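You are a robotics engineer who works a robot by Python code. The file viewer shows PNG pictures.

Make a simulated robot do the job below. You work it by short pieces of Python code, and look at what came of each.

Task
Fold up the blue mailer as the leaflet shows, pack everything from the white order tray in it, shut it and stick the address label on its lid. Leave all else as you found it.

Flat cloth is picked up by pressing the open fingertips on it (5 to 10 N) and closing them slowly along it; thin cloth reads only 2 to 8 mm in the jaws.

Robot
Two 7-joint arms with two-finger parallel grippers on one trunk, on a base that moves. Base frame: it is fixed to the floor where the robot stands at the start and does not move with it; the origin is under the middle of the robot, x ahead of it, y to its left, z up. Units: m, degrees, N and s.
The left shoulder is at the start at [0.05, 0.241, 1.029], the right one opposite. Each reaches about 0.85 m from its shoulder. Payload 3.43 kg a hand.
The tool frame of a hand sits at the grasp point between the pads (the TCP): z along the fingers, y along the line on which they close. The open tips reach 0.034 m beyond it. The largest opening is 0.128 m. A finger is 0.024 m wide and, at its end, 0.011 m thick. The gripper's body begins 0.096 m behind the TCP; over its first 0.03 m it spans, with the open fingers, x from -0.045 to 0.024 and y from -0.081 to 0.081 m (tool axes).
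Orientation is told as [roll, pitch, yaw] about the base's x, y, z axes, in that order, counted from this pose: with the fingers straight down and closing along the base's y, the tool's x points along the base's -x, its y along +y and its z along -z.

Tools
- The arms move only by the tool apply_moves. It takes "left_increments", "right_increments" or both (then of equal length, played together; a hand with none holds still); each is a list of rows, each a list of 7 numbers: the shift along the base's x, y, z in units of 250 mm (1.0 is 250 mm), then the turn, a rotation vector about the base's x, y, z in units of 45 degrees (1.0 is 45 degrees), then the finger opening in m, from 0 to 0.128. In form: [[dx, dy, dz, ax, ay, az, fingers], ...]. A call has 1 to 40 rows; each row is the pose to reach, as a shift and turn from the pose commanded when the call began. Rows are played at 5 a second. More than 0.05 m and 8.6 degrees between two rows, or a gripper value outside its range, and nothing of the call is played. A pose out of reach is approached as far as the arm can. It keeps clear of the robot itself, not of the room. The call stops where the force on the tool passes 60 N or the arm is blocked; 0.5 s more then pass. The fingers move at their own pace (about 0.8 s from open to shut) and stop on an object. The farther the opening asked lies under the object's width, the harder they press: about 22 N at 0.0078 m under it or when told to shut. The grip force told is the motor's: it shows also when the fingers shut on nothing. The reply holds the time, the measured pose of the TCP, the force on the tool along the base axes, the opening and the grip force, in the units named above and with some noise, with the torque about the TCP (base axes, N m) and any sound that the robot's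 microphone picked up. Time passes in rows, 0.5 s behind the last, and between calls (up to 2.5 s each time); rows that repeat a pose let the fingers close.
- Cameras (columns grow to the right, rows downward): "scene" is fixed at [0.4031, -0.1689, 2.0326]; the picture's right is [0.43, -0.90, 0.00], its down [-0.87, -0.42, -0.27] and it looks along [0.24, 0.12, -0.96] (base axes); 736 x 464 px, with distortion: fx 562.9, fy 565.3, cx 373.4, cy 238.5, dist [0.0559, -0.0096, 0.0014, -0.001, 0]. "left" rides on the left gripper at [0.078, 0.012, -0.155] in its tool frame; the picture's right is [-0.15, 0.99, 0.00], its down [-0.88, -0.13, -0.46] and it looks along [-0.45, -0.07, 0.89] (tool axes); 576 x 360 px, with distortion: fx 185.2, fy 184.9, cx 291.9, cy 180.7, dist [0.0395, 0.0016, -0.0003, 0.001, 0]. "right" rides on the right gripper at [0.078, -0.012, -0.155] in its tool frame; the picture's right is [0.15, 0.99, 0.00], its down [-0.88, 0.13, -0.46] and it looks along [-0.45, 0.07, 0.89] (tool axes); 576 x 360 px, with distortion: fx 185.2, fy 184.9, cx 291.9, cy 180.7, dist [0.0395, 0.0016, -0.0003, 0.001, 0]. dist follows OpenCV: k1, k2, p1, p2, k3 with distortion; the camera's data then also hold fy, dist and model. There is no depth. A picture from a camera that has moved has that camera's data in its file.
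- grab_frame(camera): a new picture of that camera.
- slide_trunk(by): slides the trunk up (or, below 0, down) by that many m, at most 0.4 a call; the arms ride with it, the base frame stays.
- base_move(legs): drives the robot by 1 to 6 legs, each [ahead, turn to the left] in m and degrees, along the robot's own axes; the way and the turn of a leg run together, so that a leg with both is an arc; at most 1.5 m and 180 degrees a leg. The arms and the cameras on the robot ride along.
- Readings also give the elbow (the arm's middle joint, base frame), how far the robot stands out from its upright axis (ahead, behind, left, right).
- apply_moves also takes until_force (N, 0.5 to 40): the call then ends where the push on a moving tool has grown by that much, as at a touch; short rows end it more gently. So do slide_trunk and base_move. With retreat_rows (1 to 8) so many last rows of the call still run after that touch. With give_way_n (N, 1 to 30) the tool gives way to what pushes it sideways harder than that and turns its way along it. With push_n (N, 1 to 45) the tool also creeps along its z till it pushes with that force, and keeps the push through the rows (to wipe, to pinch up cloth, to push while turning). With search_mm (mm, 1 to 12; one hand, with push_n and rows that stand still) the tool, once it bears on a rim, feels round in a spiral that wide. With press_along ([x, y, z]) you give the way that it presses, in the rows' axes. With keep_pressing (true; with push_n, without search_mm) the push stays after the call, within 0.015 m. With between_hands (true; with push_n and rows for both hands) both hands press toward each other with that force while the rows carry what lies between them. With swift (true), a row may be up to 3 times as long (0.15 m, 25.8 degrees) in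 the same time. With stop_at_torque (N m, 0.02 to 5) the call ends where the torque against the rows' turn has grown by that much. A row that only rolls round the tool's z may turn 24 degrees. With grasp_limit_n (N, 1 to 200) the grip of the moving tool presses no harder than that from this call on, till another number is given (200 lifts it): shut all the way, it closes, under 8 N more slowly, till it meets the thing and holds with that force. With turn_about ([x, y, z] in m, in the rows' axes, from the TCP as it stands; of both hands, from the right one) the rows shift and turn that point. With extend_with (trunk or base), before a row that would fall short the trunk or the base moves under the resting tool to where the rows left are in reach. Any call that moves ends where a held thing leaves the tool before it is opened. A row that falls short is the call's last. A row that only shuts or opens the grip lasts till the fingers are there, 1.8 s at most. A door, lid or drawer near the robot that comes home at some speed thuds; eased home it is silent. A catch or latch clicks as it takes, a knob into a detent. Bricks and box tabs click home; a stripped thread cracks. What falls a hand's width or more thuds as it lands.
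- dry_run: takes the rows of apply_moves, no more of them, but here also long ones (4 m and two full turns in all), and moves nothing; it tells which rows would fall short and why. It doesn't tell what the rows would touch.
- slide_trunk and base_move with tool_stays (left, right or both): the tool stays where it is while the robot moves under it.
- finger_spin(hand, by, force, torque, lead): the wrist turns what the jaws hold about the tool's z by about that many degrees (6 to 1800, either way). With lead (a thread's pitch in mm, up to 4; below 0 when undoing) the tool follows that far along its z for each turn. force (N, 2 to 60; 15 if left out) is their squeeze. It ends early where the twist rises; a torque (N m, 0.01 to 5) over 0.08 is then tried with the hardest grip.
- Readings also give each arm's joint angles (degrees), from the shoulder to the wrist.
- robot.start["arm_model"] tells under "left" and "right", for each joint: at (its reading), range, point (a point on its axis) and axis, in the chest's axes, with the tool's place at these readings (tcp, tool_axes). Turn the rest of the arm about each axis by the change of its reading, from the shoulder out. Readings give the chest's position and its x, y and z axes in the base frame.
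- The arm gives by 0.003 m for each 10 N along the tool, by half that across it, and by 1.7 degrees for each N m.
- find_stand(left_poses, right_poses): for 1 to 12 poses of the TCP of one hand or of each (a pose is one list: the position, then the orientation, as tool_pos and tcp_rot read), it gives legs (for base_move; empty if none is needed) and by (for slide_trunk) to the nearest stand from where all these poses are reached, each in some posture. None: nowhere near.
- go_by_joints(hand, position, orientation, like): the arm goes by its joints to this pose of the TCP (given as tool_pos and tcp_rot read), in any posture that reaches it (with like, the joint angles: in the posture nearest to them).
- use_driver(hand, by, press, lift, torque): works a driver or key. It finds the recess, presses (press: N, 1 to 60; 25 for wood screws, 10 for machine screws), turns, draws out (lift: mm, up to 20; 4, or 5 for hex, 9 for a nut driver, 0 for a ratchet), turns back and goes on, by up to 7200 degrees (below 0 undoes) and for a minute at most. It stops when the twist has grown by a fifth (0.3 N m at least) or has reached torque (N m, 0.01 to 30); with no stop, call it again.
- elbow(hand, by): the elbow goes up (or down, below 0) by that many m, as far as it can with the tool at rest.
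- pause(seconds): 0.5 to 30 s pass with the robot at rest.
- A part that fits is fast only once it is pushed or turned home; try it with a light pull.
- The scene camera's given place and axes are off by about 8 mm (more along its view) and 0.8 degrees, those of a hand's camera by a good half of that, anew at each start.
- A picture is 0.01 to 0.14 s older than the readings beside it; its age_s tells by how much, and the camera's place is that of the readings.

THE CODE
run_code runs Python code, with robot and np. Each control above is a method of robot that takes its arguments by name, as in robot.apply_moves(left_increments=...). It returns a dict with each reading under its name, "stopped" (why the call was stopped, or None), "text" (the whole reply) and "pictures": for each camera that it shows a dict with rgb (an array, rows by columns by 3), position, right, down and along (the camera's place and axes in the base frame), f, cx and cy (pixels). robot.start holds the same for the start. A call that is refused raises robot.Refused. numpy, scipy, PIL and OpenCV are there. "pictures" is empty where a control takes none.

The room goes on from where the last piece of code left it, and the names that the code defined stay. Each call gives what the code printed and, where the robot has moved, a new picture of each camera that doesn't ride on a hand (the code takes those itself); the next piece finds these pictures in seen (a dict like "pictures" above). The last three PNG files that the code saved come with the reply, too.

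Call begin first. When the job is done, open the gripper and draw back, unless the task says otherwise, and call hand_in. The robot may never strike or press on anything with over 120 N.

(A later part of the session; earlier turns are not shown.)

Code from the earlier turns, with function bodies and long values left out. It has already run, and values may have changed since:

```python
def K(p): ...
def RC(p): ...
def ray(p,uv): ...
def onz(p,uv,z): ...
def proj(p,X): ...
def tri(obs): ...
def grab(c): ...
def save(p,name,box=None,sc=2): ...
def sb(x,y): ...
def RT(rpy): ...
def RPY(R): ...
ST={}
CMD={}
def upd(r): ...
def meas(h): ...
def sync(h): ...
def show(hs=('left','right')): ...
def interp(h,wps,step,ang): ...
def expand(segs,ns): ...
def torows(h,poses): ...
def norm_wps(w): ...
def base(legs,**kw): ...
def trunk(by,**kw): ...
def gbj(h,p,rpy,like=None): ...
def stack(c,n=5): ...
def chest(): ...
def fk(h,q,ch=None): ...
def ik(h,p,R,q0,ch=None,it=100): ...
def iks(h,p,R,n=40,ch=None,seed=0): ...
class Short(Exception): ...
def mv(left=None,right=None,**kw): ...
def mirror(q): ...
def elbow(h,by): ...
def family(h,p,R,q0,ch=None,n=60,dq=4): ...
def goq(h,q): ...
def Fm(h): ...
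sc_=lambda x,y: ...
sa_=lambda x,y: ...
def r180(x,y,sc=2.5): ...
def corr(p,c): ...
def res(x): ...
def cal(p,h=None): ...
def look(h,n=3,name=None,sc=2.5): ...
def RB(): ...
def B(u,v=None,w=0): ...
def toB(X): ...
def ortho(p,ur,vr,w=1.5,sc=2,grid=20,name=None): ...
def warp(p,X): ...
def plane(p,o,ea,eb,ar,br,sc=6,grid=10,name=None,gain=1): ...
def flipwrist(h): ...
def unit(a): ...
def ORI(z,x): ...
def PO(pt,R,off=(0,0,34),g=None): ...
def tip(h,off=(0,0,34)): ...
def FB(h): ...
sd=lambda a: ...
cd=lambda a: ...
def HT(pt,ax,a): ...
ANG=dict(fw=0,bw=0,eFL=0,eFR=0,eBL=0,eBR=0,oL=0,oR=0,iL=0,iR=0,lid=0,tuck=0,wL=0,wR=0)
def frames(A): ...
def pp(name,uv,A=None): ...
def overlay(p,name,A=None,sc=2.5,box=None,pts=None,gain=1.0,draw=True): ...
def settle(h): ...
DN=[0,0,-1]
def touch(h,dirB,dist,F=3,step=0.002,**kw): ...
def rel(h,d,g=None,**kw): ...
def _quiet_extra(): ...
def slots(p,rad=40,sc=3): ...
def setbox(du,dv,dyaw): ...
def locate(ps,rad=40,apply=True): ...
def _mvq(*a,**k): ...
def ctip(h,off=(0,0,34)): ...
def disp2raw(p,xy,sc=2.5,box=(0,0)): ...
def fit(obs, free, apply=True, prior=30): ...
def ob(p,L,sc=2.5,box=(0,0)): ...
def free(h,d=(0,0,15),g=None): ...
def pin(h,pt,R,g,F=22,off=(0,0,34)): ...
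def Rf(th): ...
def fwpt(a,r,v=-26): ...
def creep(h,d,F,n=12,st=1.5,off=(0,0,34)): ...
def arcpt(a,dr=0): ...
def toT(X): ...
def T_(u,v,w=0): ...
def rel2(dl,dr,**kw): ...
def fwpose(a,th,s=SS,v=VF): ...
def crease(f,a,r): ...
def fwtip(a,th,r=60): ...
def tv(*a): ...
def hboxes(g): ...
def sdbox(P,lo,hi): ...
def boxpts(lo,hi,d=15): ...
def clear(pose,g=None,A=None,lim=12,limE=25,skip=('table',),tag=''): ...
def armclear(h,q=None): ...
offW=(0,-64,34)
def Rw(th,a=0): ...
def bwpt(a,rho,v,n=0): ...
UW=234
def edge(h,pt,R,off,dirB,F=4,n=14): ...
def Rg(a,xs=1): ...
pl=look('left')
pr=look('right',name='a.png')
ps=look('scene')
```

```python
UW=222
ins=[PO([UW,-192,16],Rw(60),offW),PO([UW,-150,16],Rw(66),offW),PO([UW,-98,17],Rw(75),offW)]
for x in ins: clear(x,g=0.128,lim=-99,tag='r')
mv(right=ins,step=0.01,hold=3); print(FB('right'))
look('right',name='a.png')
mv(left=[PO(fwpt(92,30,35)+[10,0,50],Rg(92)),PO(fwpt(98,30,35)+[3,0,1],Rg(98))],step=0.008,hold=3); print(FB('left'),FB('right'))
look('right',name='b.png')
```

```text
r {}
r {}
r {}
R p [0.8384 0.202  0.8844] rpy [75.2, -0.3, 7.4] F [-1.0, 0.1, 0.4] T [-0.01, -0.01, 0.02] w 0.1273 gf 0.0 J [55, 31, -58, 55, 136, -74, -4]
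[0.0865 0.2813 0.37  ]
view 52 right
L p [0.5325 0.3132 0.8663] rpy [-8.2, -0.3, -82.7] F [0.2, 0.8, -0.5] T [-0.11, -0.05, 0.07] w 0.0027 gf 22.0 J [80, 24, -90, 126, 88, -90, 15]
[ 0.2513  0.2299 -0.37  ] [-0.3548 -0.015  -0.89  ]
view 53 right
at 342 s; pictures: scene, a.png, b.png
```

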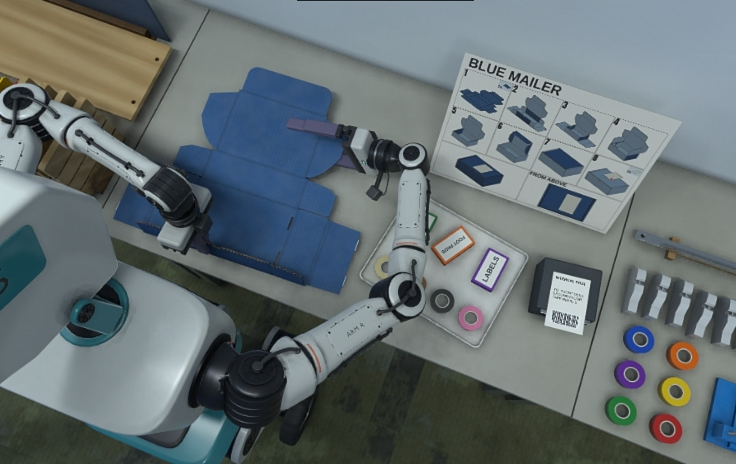

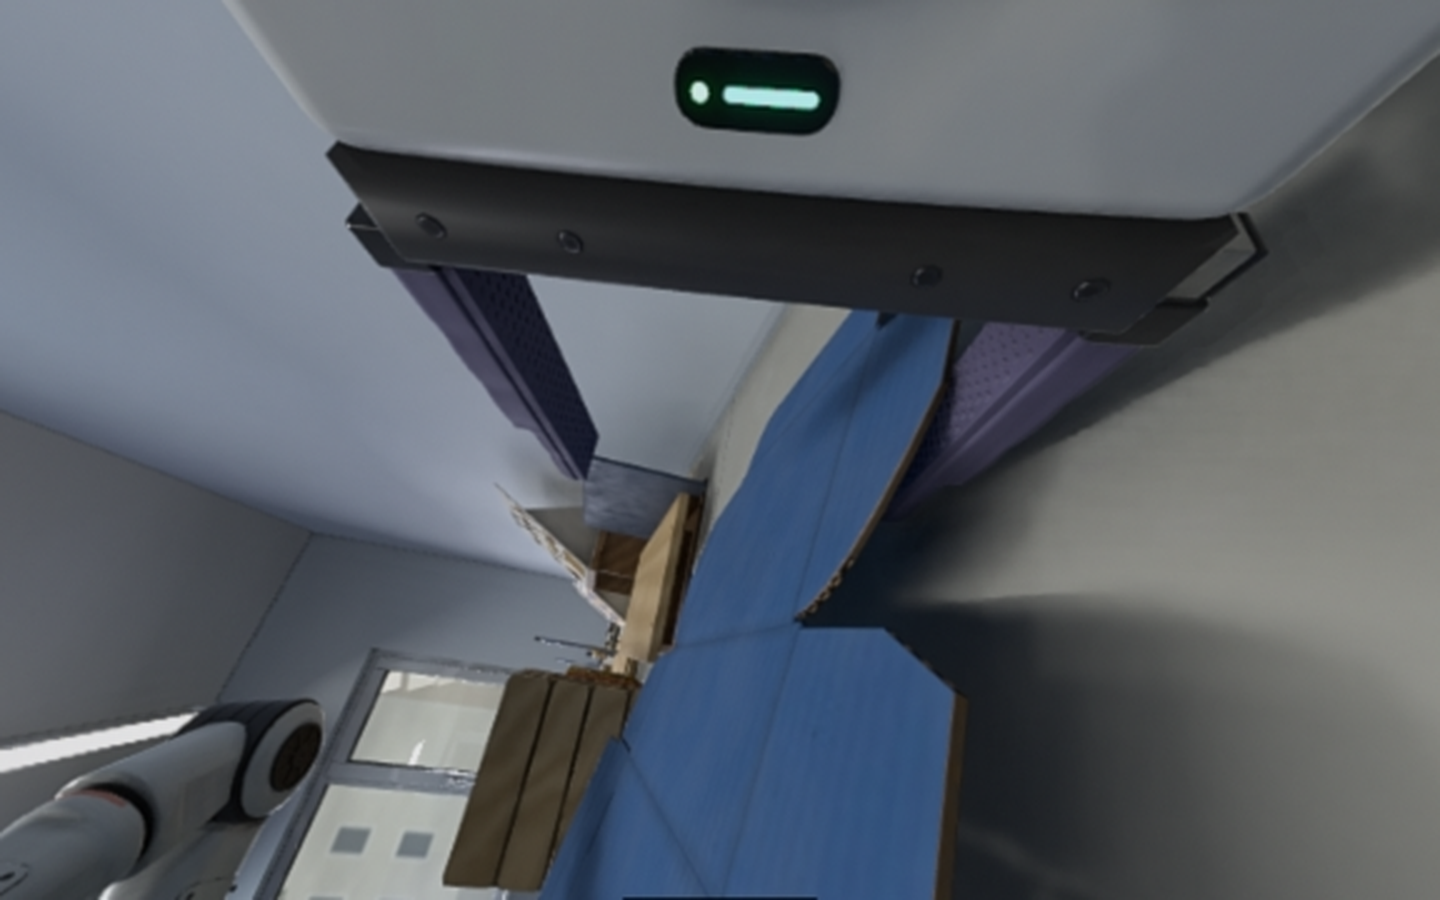

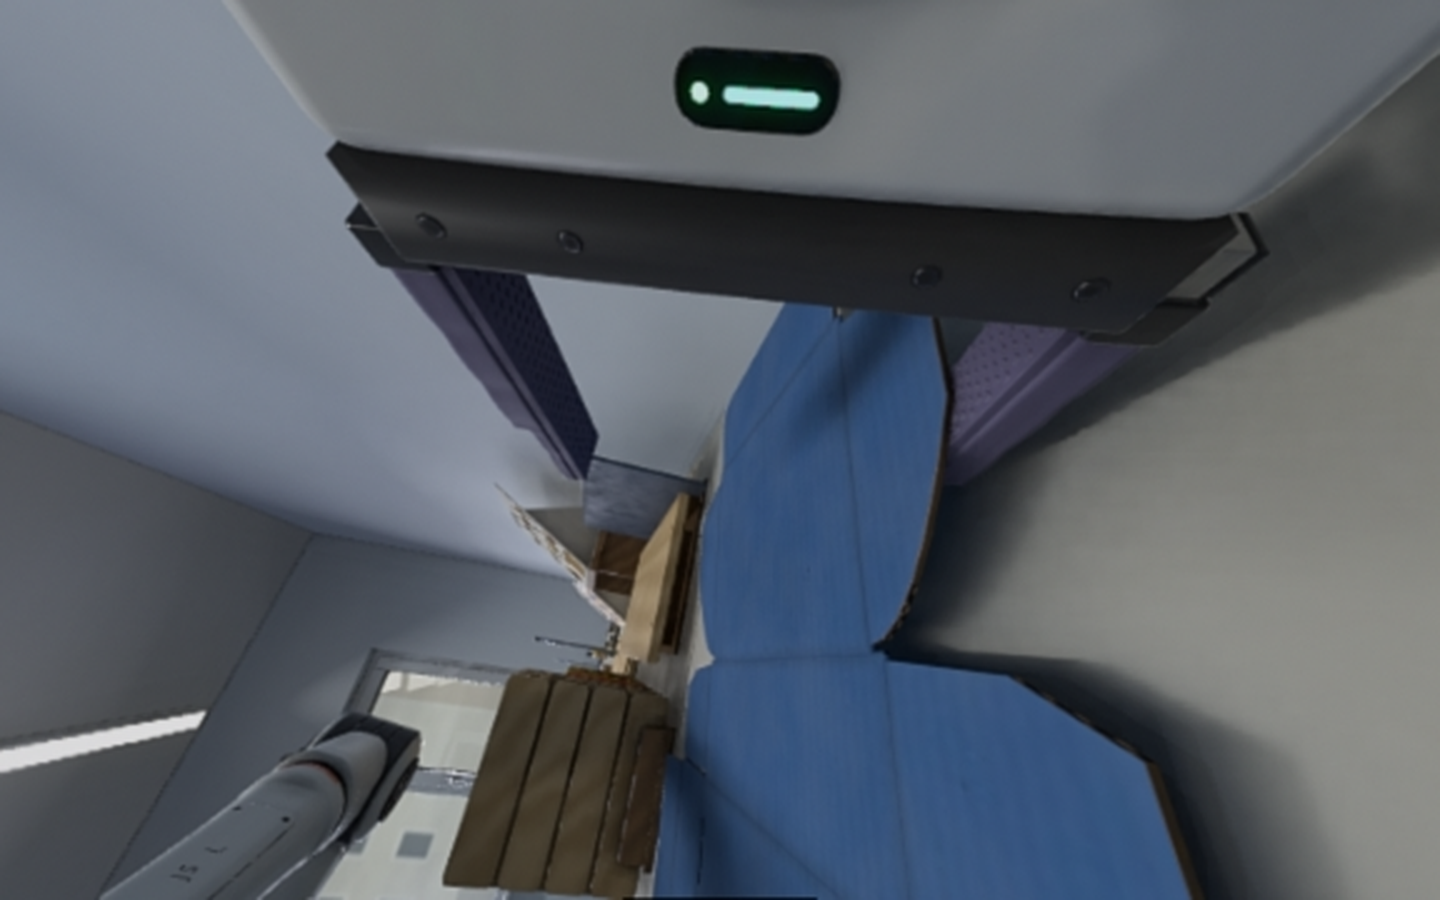

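```python
mv(left=[(None,None,0.03)],hold=4,quiet=True)
mv(left=[PO(fwpt(98,100,35),Rg(98),g=0.03)],step=0.015,quiet=True)
RLo=ORI(DN,[0,1,0])
mv(left=[PO([-10,30,100],RLo,g=0.075),PO([-10,30,30],RLo,g=0.075)],hold=2,quiet=True); settle('left')
touch('left',DN,32,F=6,quiet=True); print(tip('left'))
rel('left',[0,0,0],hold=8,push_n=28,keep_pressing=True,press_along=[0,0,-1],quiet=True); print('pin',tip('left'),FB('left'))
pl=look('left'); locate([pl,look('scene')]); overlay(pl,'a.png')
RH=148
def bwR(a,th=82,k=0.75,v=-98,n=-4): return PO(bwpt(a,RH,v,n-76/np.tan(np.radians(th))),Rw(th,a*k),offW)
pb=[bwR(15,78)]+[bwR(a) for a in(22,30,40,50,60,70,80,88)]
mv(right=pb,dry=True)
for x,a in zip(pb,(15,22,30,40,50,60,70,80,88)): clear(x,g=0.128,A=dict(ANG,bw=a),tag=a)
clear(CMD['left'],A=dict(ANG,bw=85,lid=8),lim=30,tag='L')
```

```text
STOPPED: stopped in row 16 (left hand): the force on the tool changed by as much as was asked; the commanded pose now lies on the row's line, as far along as the tool got
[-8.9243 30.4705  4.3013]
pin [-10.4739  31.3041   2.5001] [ 0.9624  4.2824 24.32  ]
view 54 left
view 55 scene
[([-42.0, 114.5], [3.2, -1.0]), ([42.0, 114.5], [2.2, -0.3]), ([-42.0, -114.5], [3.5, -0.3]), ([42.0, -114.5], [3.5, 0.4])]
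box [0.6067 0.2862 0.8   ] 7.53 moved 3.1 -0.3 0.23
dry 15 every row is in reach
15 {'body/tray': 15, 'f-/wR': 10, 'F-/wR': 3}
22 {'body/tray': 17, 'f-/lid': 12, 'f-/wR': 7, 'F-/wR': 3}
30 {'f-/lid': 11, 'f-/wR': 7, 'F-/wR': 3}
40 {'f-/lid': 11, 'f-/wR': 7, 'F-/wR': 2}
50 {'f-/lid': 10, 'f-/wR': 6, 'F-/wR': 2}
60 {'f-/lid': 10, 'f-/wR': 6, 'F-/wR': 1}
70 {'f-/lid': 9, 'f-/wR': 5, 'F-/wR': 1}
80 {'f-/lid': 9, 'f-/wR': 5, 'F-/wR': 1}
88 {'f-/lid': 9, 'f-/wR': 4, 'F-/wR': 1}
L {'f+/base': 2, 'f-/base': 1, 'f-/fw': 10, 'F-/fw': 0, 'body/lid': 23}
at 355 s; pictures: scene, a.png
```

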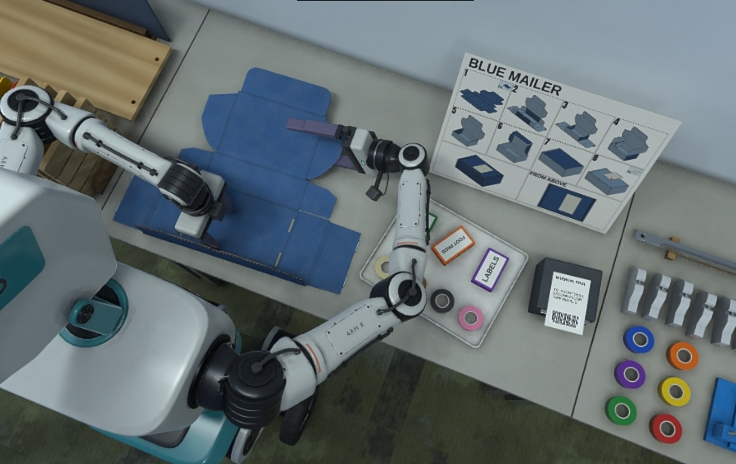

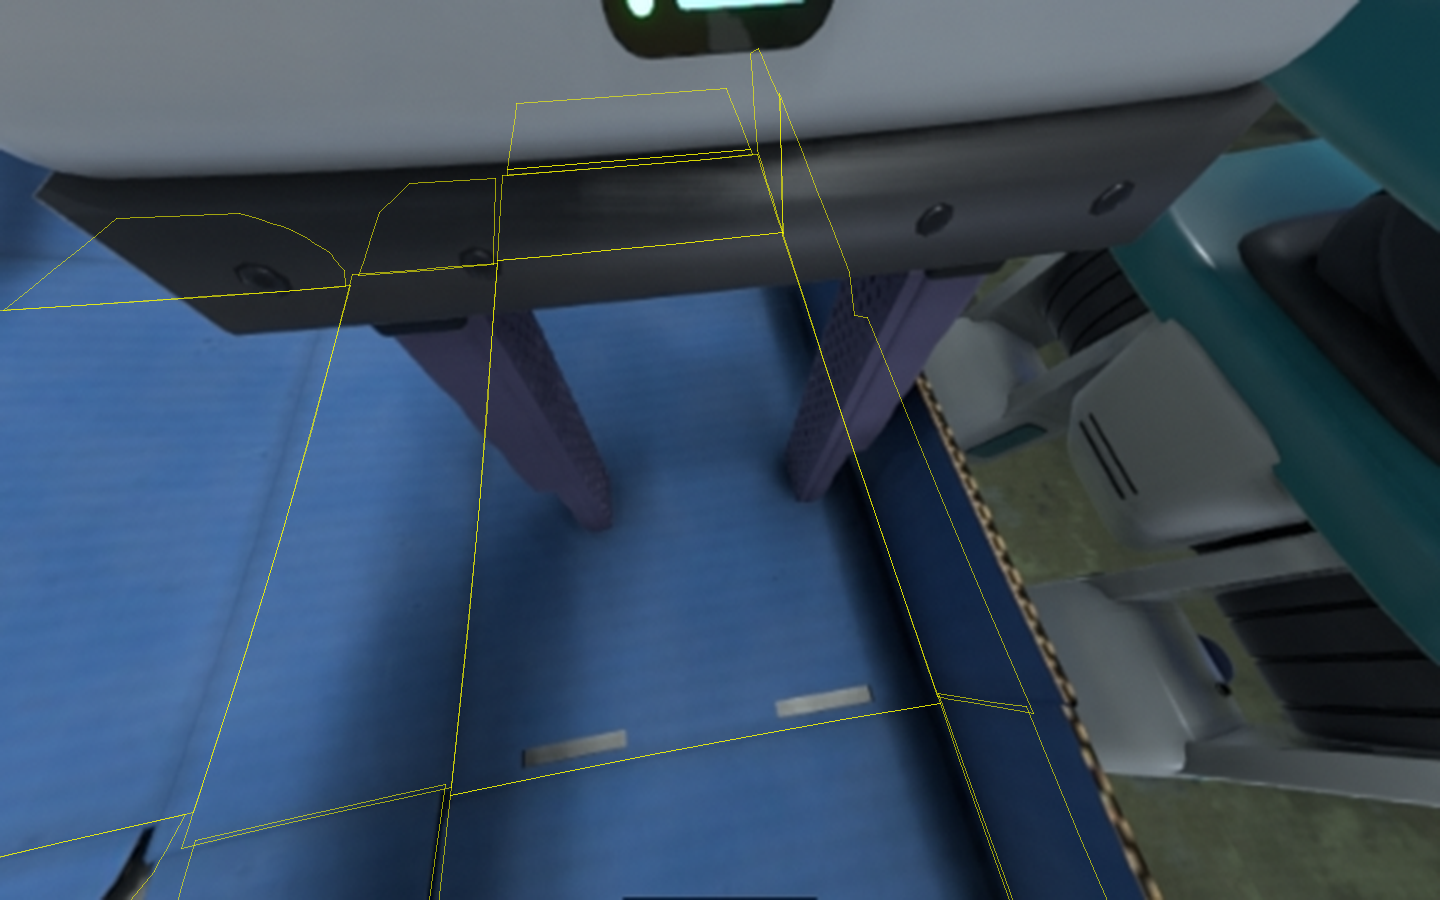

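```python
ANG['fw']=90
def bwR(a,th=86,k=0.75,v=-96,n=0): return PO(bwpt(a,RH,v,n-78/np.tan(np.radians(th))),Rw(th,a*k),offW)
pb=[bwR(18,77),bwR(25,81),bwR(32,84),bwR(40),bwR(50)]
mv(right=pb,step=0.008,hold=3); print(FB('right'),FB('left'))
pr=look('right'); overlay(pr,'a.png',dict(ANG,bw=50)); pl=look('left'); overlay(pl,'b.png',dict(ANG,bw=50))
```

```text
R p [0.7596 0.1796 0.9589] rpy [86.1, -38.1, 7.6] F [1.3, 0.9, -1.3] T [0.03, -0.09, 0.01] w 0.1279 gf 1.0 J [39, 46, -44, 86, 143, -65, -35]
[ 1.3661  0.4144 -1.27  ] [ 0.9244  4.5481 26.56  ]
view 56 right
view 57 left
at 359 s; pictures: scene, a.png, b.png
```

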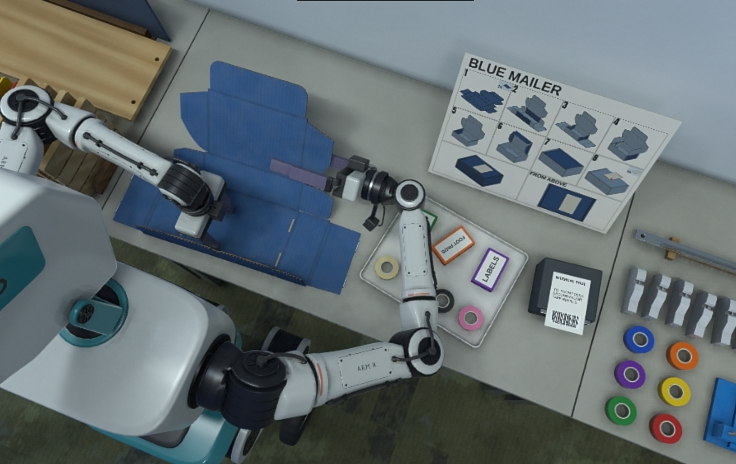

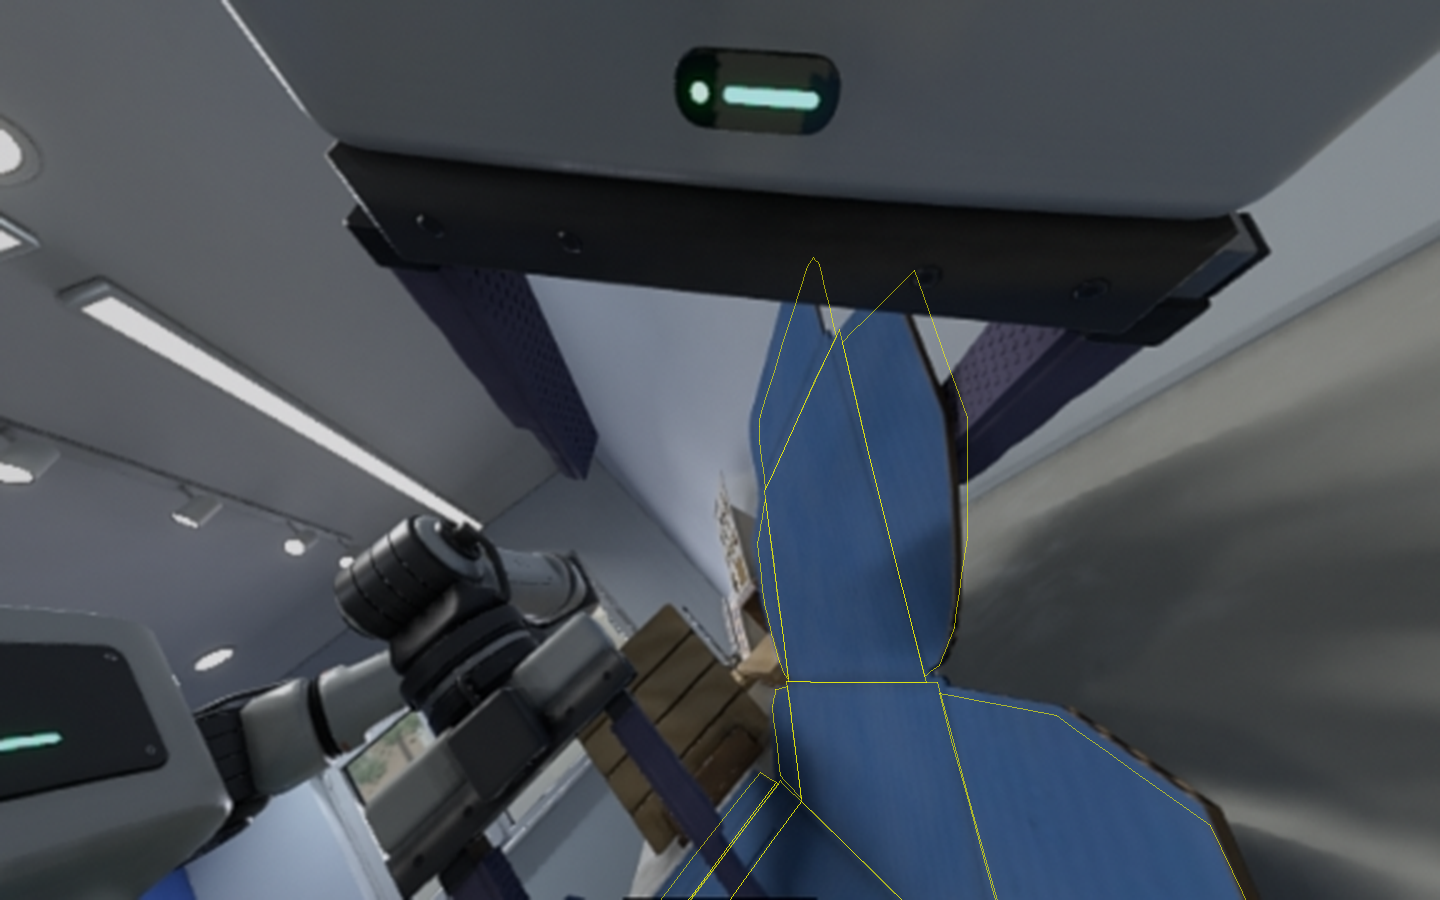

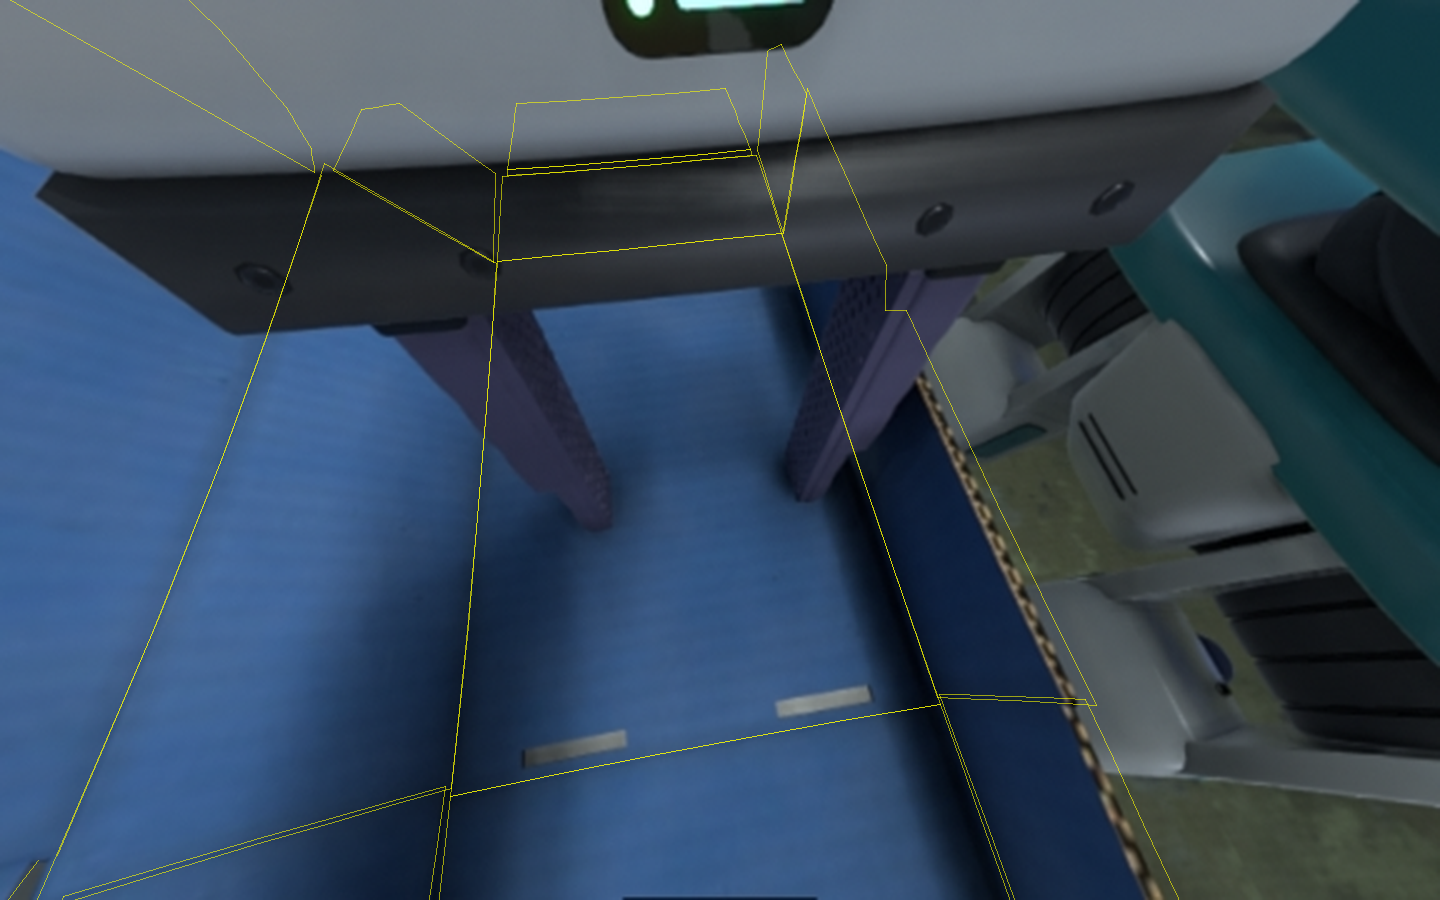

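```python
ANG['fw']=94
mv(right=[bwR(a) for a in(58,66,74,80,86)],step=0.008,hold=5); print(FB('right'),FB('left'))
pr=look('right'); overlay(pr,'a.png',dict(ANG,bw=84,lid=6))
mv(right=[bwR(a) for a in(78,70,62,54,46,42)],step=0.008,hold=3); print(FB('right'),FB('left'))
pr=look('right'); overlay(pr,'b.png',dict(ANG,bw=50))
```

```text
R p [0.6575 0.167  0.9723] rpy [86.1, -65.0, 7.6] F [2.6, -0.4, 0.9] T [0.02, -0.07, 0.0] w 0.128 gf 0.6 J [17, 58, -31, 111, 145, -55, -62]
[ 1.8424 -0.6371  0.41  ] [ 1.1207  4.4313 27.13  ]
view 58 right
!! off right 0.0043 0.6
R p [0.7807 0.1838 0.9483] rpy [86.1, -32.1, 7.7] F [0.5, -0.2, -0.4] T [0.03, -0.01, 0.03] w 0.1274 gf 0.0 J [42, 42, -47, 78, 143, -68, -32]
[0.2378 0.1199 0.13  ] [ 1.2455  5.2218 29.45  ]
view 59 right
at 367 s; pictures: scene, a.png, b.png
```

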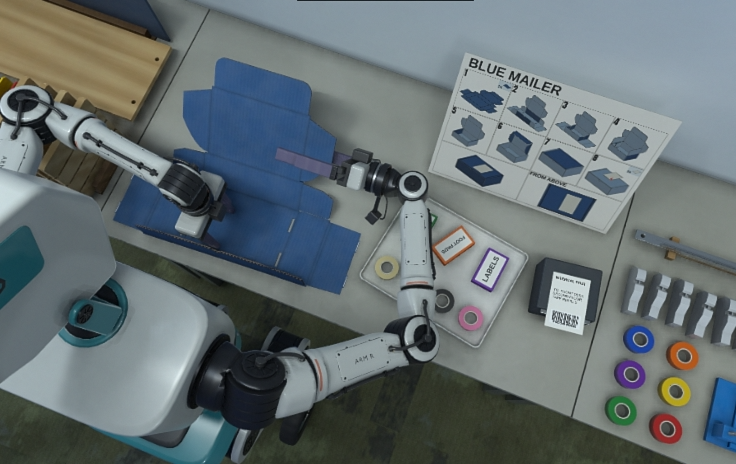

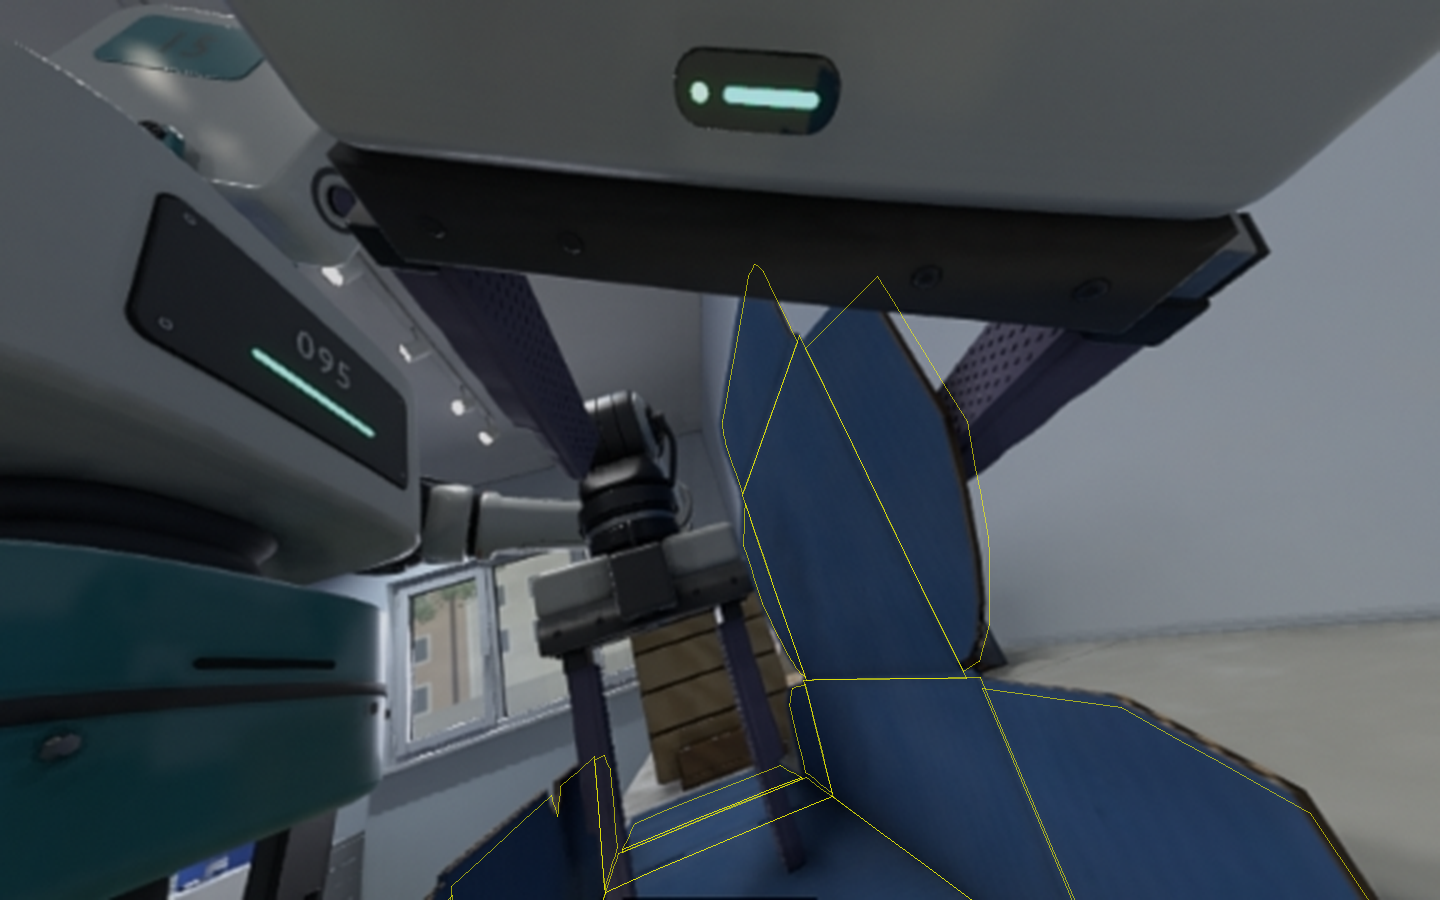

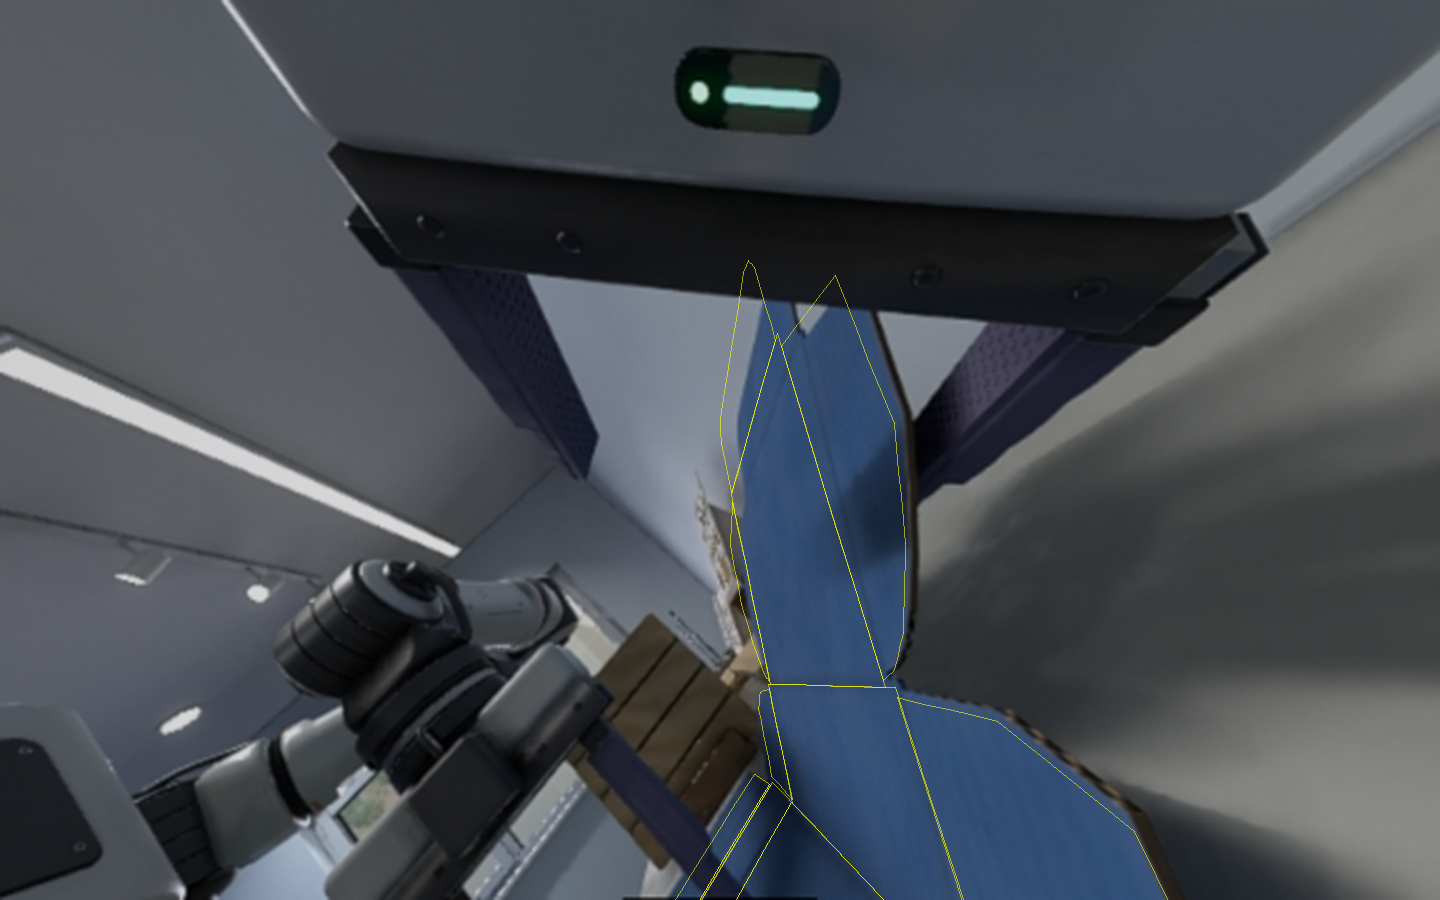

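```python
ANG.update(bw=49,lid=-2)
free('left',(0,0,70))
mv(right=[PO(bwpt(42,RH,-200,-5),Rw(80,30),offW),PO([150,-240,110],Rw(40,0),offW),PO([20,-245,90],ORI(DN,[0,-1,0]))],step=0.02,quiet=True)
def Ll(a,th,tilt,rho=175,v=60,n=-13):
    up=np.array([cd(tilt),0,sd(tilt)]); z=-sd(th)*np.array([0,1,0])-cd(th)*up
    R=ORI(z,up); return PO(bwpt(a,rho,v,n),R,g=0.0)
pl_=[PO([0,150,220],ORI([0,-0.5,-1],[0,1,0]),g=0.0),Ll(49,62,40,v=215,n=-40,rho=215),Ll(49,62,40,n=-25),Ll(60,60,48),Ll(75,55,60),Ll(90,50,72),Ll(105,45,82),Ll(118,45,88),Ll(128,45,90)]
AA=[dict(ANG,bw=b,lid=l) for b,l in[(49,-2),(49,-2),(49,-2),(58,3),(72,6),(86,8),(101,8),(114,8),(124,8)]]
mv(left=pl_,dry=True)
q=ST['left_joint angles']
for x,A in zip(pl_,AA):
    q,ok=ik('left',x[0],x[1],q); clear(x,A=A,tag=(A['bw'],ok,q.round().tolist(),armclear('left',q)))
```

```text
!! off left 0.0108 0.5
dry 40 left hand would fall short: row 20, 21, 22, 23, 24, 25, 26, 27, 28, 29, 30, 31, 32, 33, 34, 35, 36, 37, 38, 39, 40 (row 20: joint 6, 7 at its end (1 is at the shoulder); short by 0.005 m and 2.0 degrees; another posture of the arm reaches the last pose; with extend_with the robot looks for a place from which the rows are in reach)
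(49, True, [88.0, 69.0, -60.0, 129.0, 118.0, -87.0, -22.0], {}) {}
(49, False, [46.0, 26.0, 3.0, 75.0, 100.0, -115.0, -172.0], {'stack': -75}) {'body/panel': -33, 'wrist/panel': -62, 'cam/panel': -62}
(49, False, [43.0, 13.0, -0.0, 77.0, 92.0, -115.0, -172.0], {'stack': -31, 'brown': 45}) {'wrist/panel': -21, 'f+/lid': 9, 'F+/lid': 6, 'F+/wL': 6}
(58, False, [43.0, 12.0, 2.0, 86.0, 91.0, -115.0, -172.0], {'stack': -24, 'brown': 45}) {'wrist/panel': 11, 'f+/lid': 0, 'f-/lid': 10, 'F+/lid': -1, 'F+/tuck': 11, 'f+/wL': 6, 'F+/wL': 0}
(72, False, [44.0, 16.0, -2.0, 99.0, 95.0, -115.0, -172.0], {'stack': -37, 'brown': 49}) {'f+/lid': 2, 'f-/lid': 12, 'F+/lid': 4, 'f+/wL': 11, 'F+/wL': 5}
(86, False, [45.0, 23.0, -9.0, 114.0, 98.0, -115.0, -172.0], {'stack': -62}) {'f+/lid': 2, 'f-/lid': 12, 'F+/lid': 7, 'F+/wL': 9}
(101, False, [46.0, 25.0, -12.0, 127.0, 96.0, -115.0, -172.0], {'stack': -65}) {'f+/lid': 2, 'f-/lid': 11, 'F+/lid': 11}
(114, False, [42.0, 25.0, -10.0, 138.0, 95.0, -115.0, -172.0], {'stack': -51}) {'f+/lid': 2, 'f-/lid': 10}
(124, False, [38.0, 25.0, -10.0, 144.0, 94.0, -115.0, -172.0], {'stack': -39, 'brown': 52}) {'f+/lid': 3, 'f-/lid': 9}
at 376 s; pictures: scene
```

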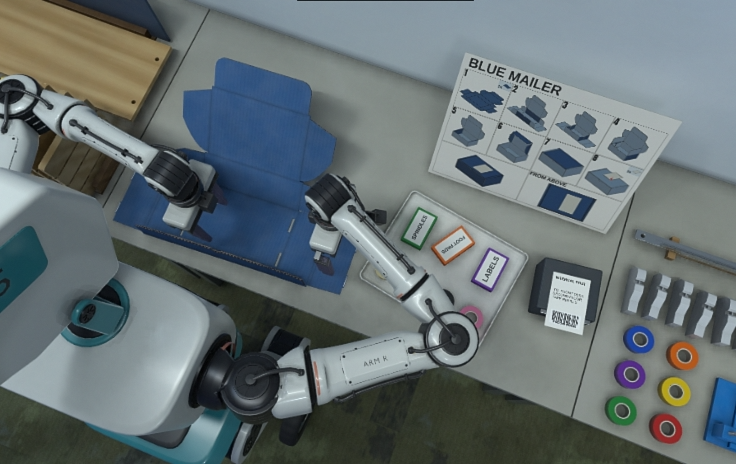

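```python
trunk(0.09)
def Lh(u,w,fw_=0,side=25,v=50,x=(0,1,0)): return PO([u,v,w],ORI([sd(fw_),-sd(side),-cd(side)*cd(fw_)],x),g=0.0)
def top(b,l,t=0): return pp('tuck',(375,0),dict(ANG,bw=b,lid=l,tuck=t))
for b,l in[(49,-2),(60,0),(72,3),(84,8),(100,10),(112,10),(124,10)]: print(b,top(b,l).round(),pp('lid',(280,0),dict(ANG,bw=b,lid=l)).round())
pl_=[Lh(60,290),Lh(300,270,10),Lh(304,185,10),Lh(240,222,5),Lh(172,248),Lh(92,255),Lh(40,235),Lh(-5,200),Lh(-35,170),Lh(-45,140)]
AA=[dict(ANG,bw=b,lid=l) for b,l in[(49,-2),(49,-2),(49,-2),(60,0),(72,3),(84,8),(96,10),(108,10),(118,10),(127,10)]]
mv(left=pl_,dry=True)
q=ST['left_joint angles']
for x,A in zip(pl_,AA):
    q,ok=ik('left',x[0],x[1],q); clear(x,A=A,tag=(A['bw'],ok,q.round().tolist(),armclear('left',q)))
```

```text
None [0.2758, 0.2441, 1.23] [-0.401, 0.0]
49 [279.   0. 218.] [215.   0. 149.]
60 [228.   0. 256.] [180.   0. 174.]
72 [160.   0. 285.] [135.   0. 193.]
84 [ 80.   0. 295.] [ 83.   0. 201.]
100 [ -9.   0. 282.] [ 24.   0. 192.]
112 [-65.   0. 257.] [-15.   0. 176.]
124 [-115.    0.  221.] [-49.   0. 153.]
dry 34 every row is in reach
(49, True, [89.0, 45.0, -68.0, 116.0, 105.0, -85.0, -13.0], {}) {}
(49, True, [89.0, 25.0, -71.0, 65.0, 93.0, -82.0, -50.0], {}) {}
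(49, True, [81.0, 26.0, -74.0, 66.0, 90.0, -74.0, -53.0], {}) {'f-/tuck': 7, 'F-/tuck': 1}
(60, True, [83.0, 32.0, -72.0, 79.0, 94.0, -80.0, -42.0], {}) {'f+/tuck': 9, 'f-/tuck': -2, 'F+/tuck': 9, 'F-/tuck': 1}
(72, True, [84.0, 36.0, -70.0, 92.0, 99.0, -85.0, -32.0], {}) {'f+/tuck': 12, 'f-/tuck': 1, 'F+/tuck': 12, 'F-/tuck': 0}
(84, True, [84.0, 43.0, -69.0, 111.0, 100.0, -84.0, -19.0], {}) {'f+/tuck': 11, 'f-/tuck': 0, 'F-/tuck': -2}
(96, True, [81.0, 47.0, -70.0, 123.0, 98.0, -80.0, -12.0], {}) {'f-/lid': 7, 'f-/tuck': 2, 'F-/tuck': 7}
(108, True, [77.0, 50.0, -73.0, 134.0, 91.0, -76.0, -5.0], {}) {'f+/lid': 3, 'f-/lid': -3, 'f+/tuck': 10, 'f-/tuck': -1, 'F-/tuck': 8}
(118, True, [73.0, 52.0, -76.0, 140.0, 84.0, -73.0, -1.0], {}) {'f+/lid': -1, 'f-/lid': -5, 'f-/tuck': 4, 'F-/tuck': 10}
(127, True, [69.0, 52.0, -80.0, 141.0, 77.0, -71.0, -1.0], {}) {'f+/lid': 1, 'f-/lid': -3}
at 378 s; pictures: scene
```

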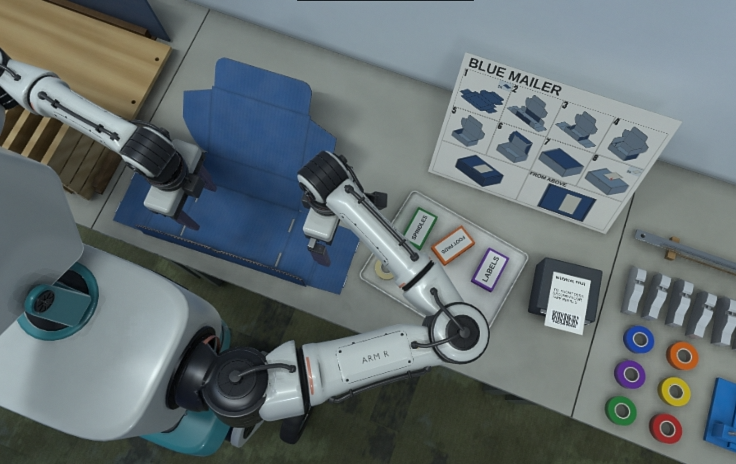

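```python
RRo=ORI(DN,[0,-1,0])
mv(right=[PO([0,-245,20],RRo,g=0.115)],quiet=True); settle('right')
pin('right',(0,-245),RRo,0.115,F=28)
mv(left=[PO([0,40,200],ORI(DN,[0,1,0]),g=0.0),Lh(60,290),Lh(305,270,10)],step=0.035,quiet=True); settle('left')
mv(left=[Lh(310,185,10)],step=0.015,hold=2,quiet=True); print(FB('left'))
pr=look('right'); overlay(pr,'a.png')
mv(left=[Lh(275,203,8),Lh(240,222,5),Lh(172,248),Lh(130,254),Lh(92,255),Lh(40,235)],step=0.01,hold=3); print(FB('left'),FB('right'))
pr=look('right'); overlay(pr,'b.png',dict(ANG,bw=96,lid=10))
```

```text
!! off right 0.0046 0.4
STOPPED: stopped in row 8 (right hand): the force on the tool changed by as much as was asked; the commanded pose now lies on the row's line, as far along as the tool got
pin [   1.8901 -248.239     2.6001] [-2.3973 -2.7191 23.61  ]
[ 0.2765  0.3366 -0.27  ]
view 60 right
L p [0.6377 0.357  1.0679] rpy [-0.3, -25.2, -82.3] F [0.7, -0.9, 0.6] T [0.01, -0.02, 0.01] w 0.0 gf 17.1 J [80, 47, -68, 123, 98, -81, -12]
[ 0.4128 -0.3875  0.89  ] [-2.6548 -2.8364 27.13  ]
view 61 right
at 401 s; pictures: scene, a.png, b.png
```

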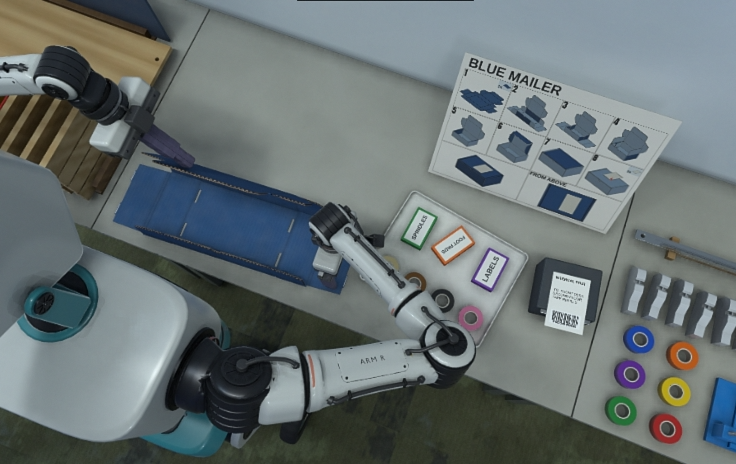

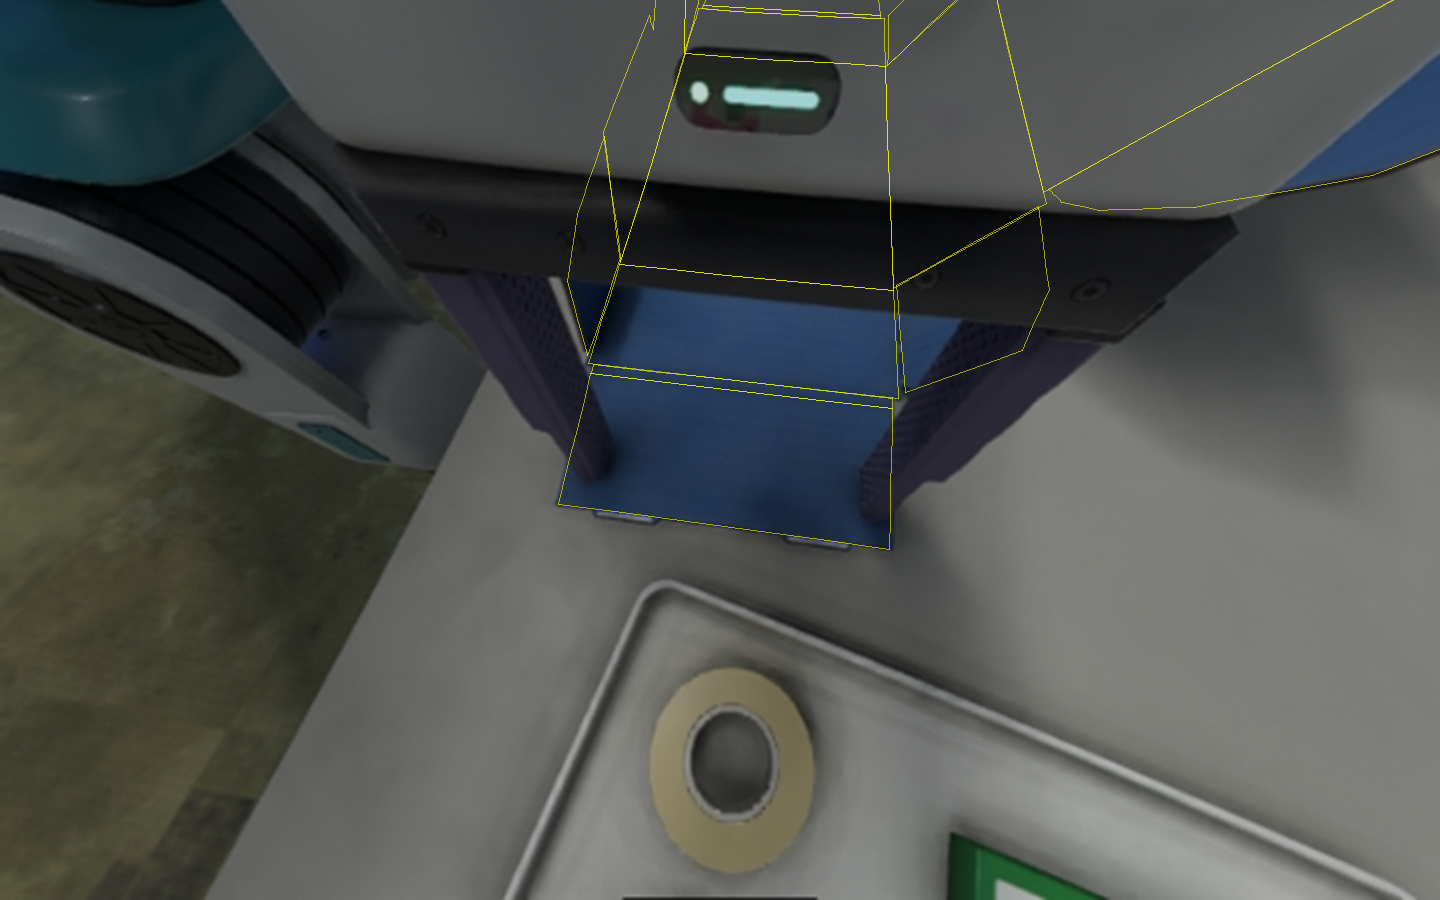

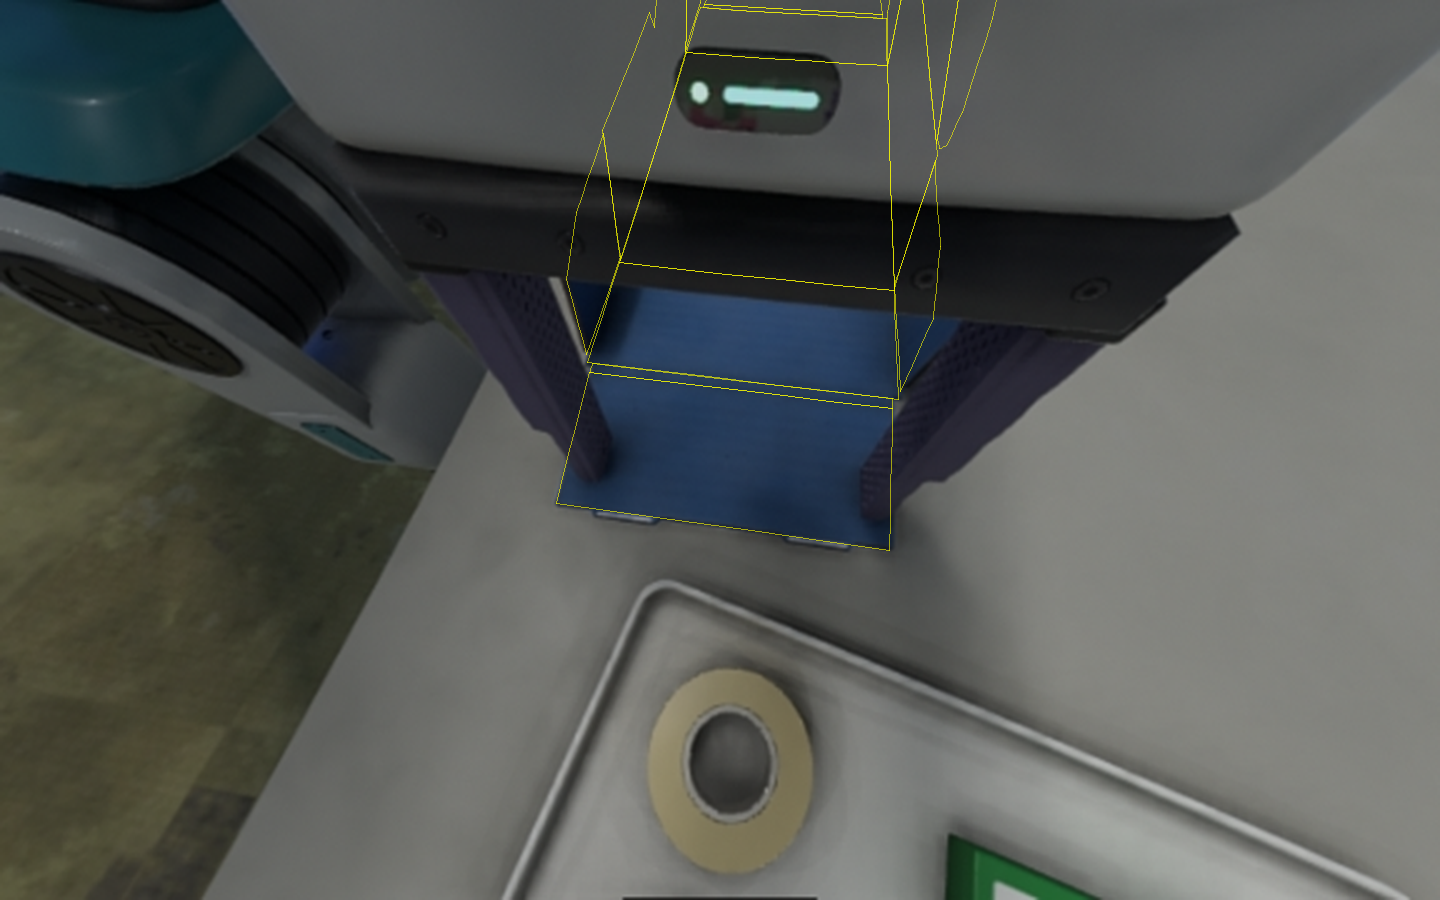

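```python
mv(left=[Lh(-5,200),Lh(-30,170),Lh(-42,142)],step=0.008,hold=5); print(FB('left'),FB('right'))
pl=look('left'); overlay(pl,'a.png',dict(ANG,bw=124,lid=10))
robot.pause(seconds=3)
mv(left=[Lh(0,170),Lh(60,195),Lh(125,200)],step=0.01,hold=3); print(FB('left'),FB('right'))
pl=look('left'); overlay(pl,'b.png',dict(ANG,bw=92,lid=2))
```

```text
L p [0.556  0.3453 0.9724] rpy [-0.4, -25.2, -82.3] F [0.1, 0.7, 1.3] T [0.01, 0.01, 0.01] w 0.0 gf 17.6 J [69, 52, -78, 140, 78, -72, -1]
[-0.7525 -0.1224  1.45  ] [-2.4171 -2.7165 27.5   ]
view 62 left
L p [0.7199 0.3676 1.0306] rpy [-0.3, -25.1, -82.3] F [-0.2, -0.1, 0.8] T [0.02, 0.0, -0.04] w 0.0 gf 17.2 J [78, 42, -72, 105, 95, -80, -26]
[ 0.433  -0.1581  0.07  ] [-2.468  -2.7199 27.63  ]
view 63 left
at 413 s; pictures: scene, a.png, b.png
```

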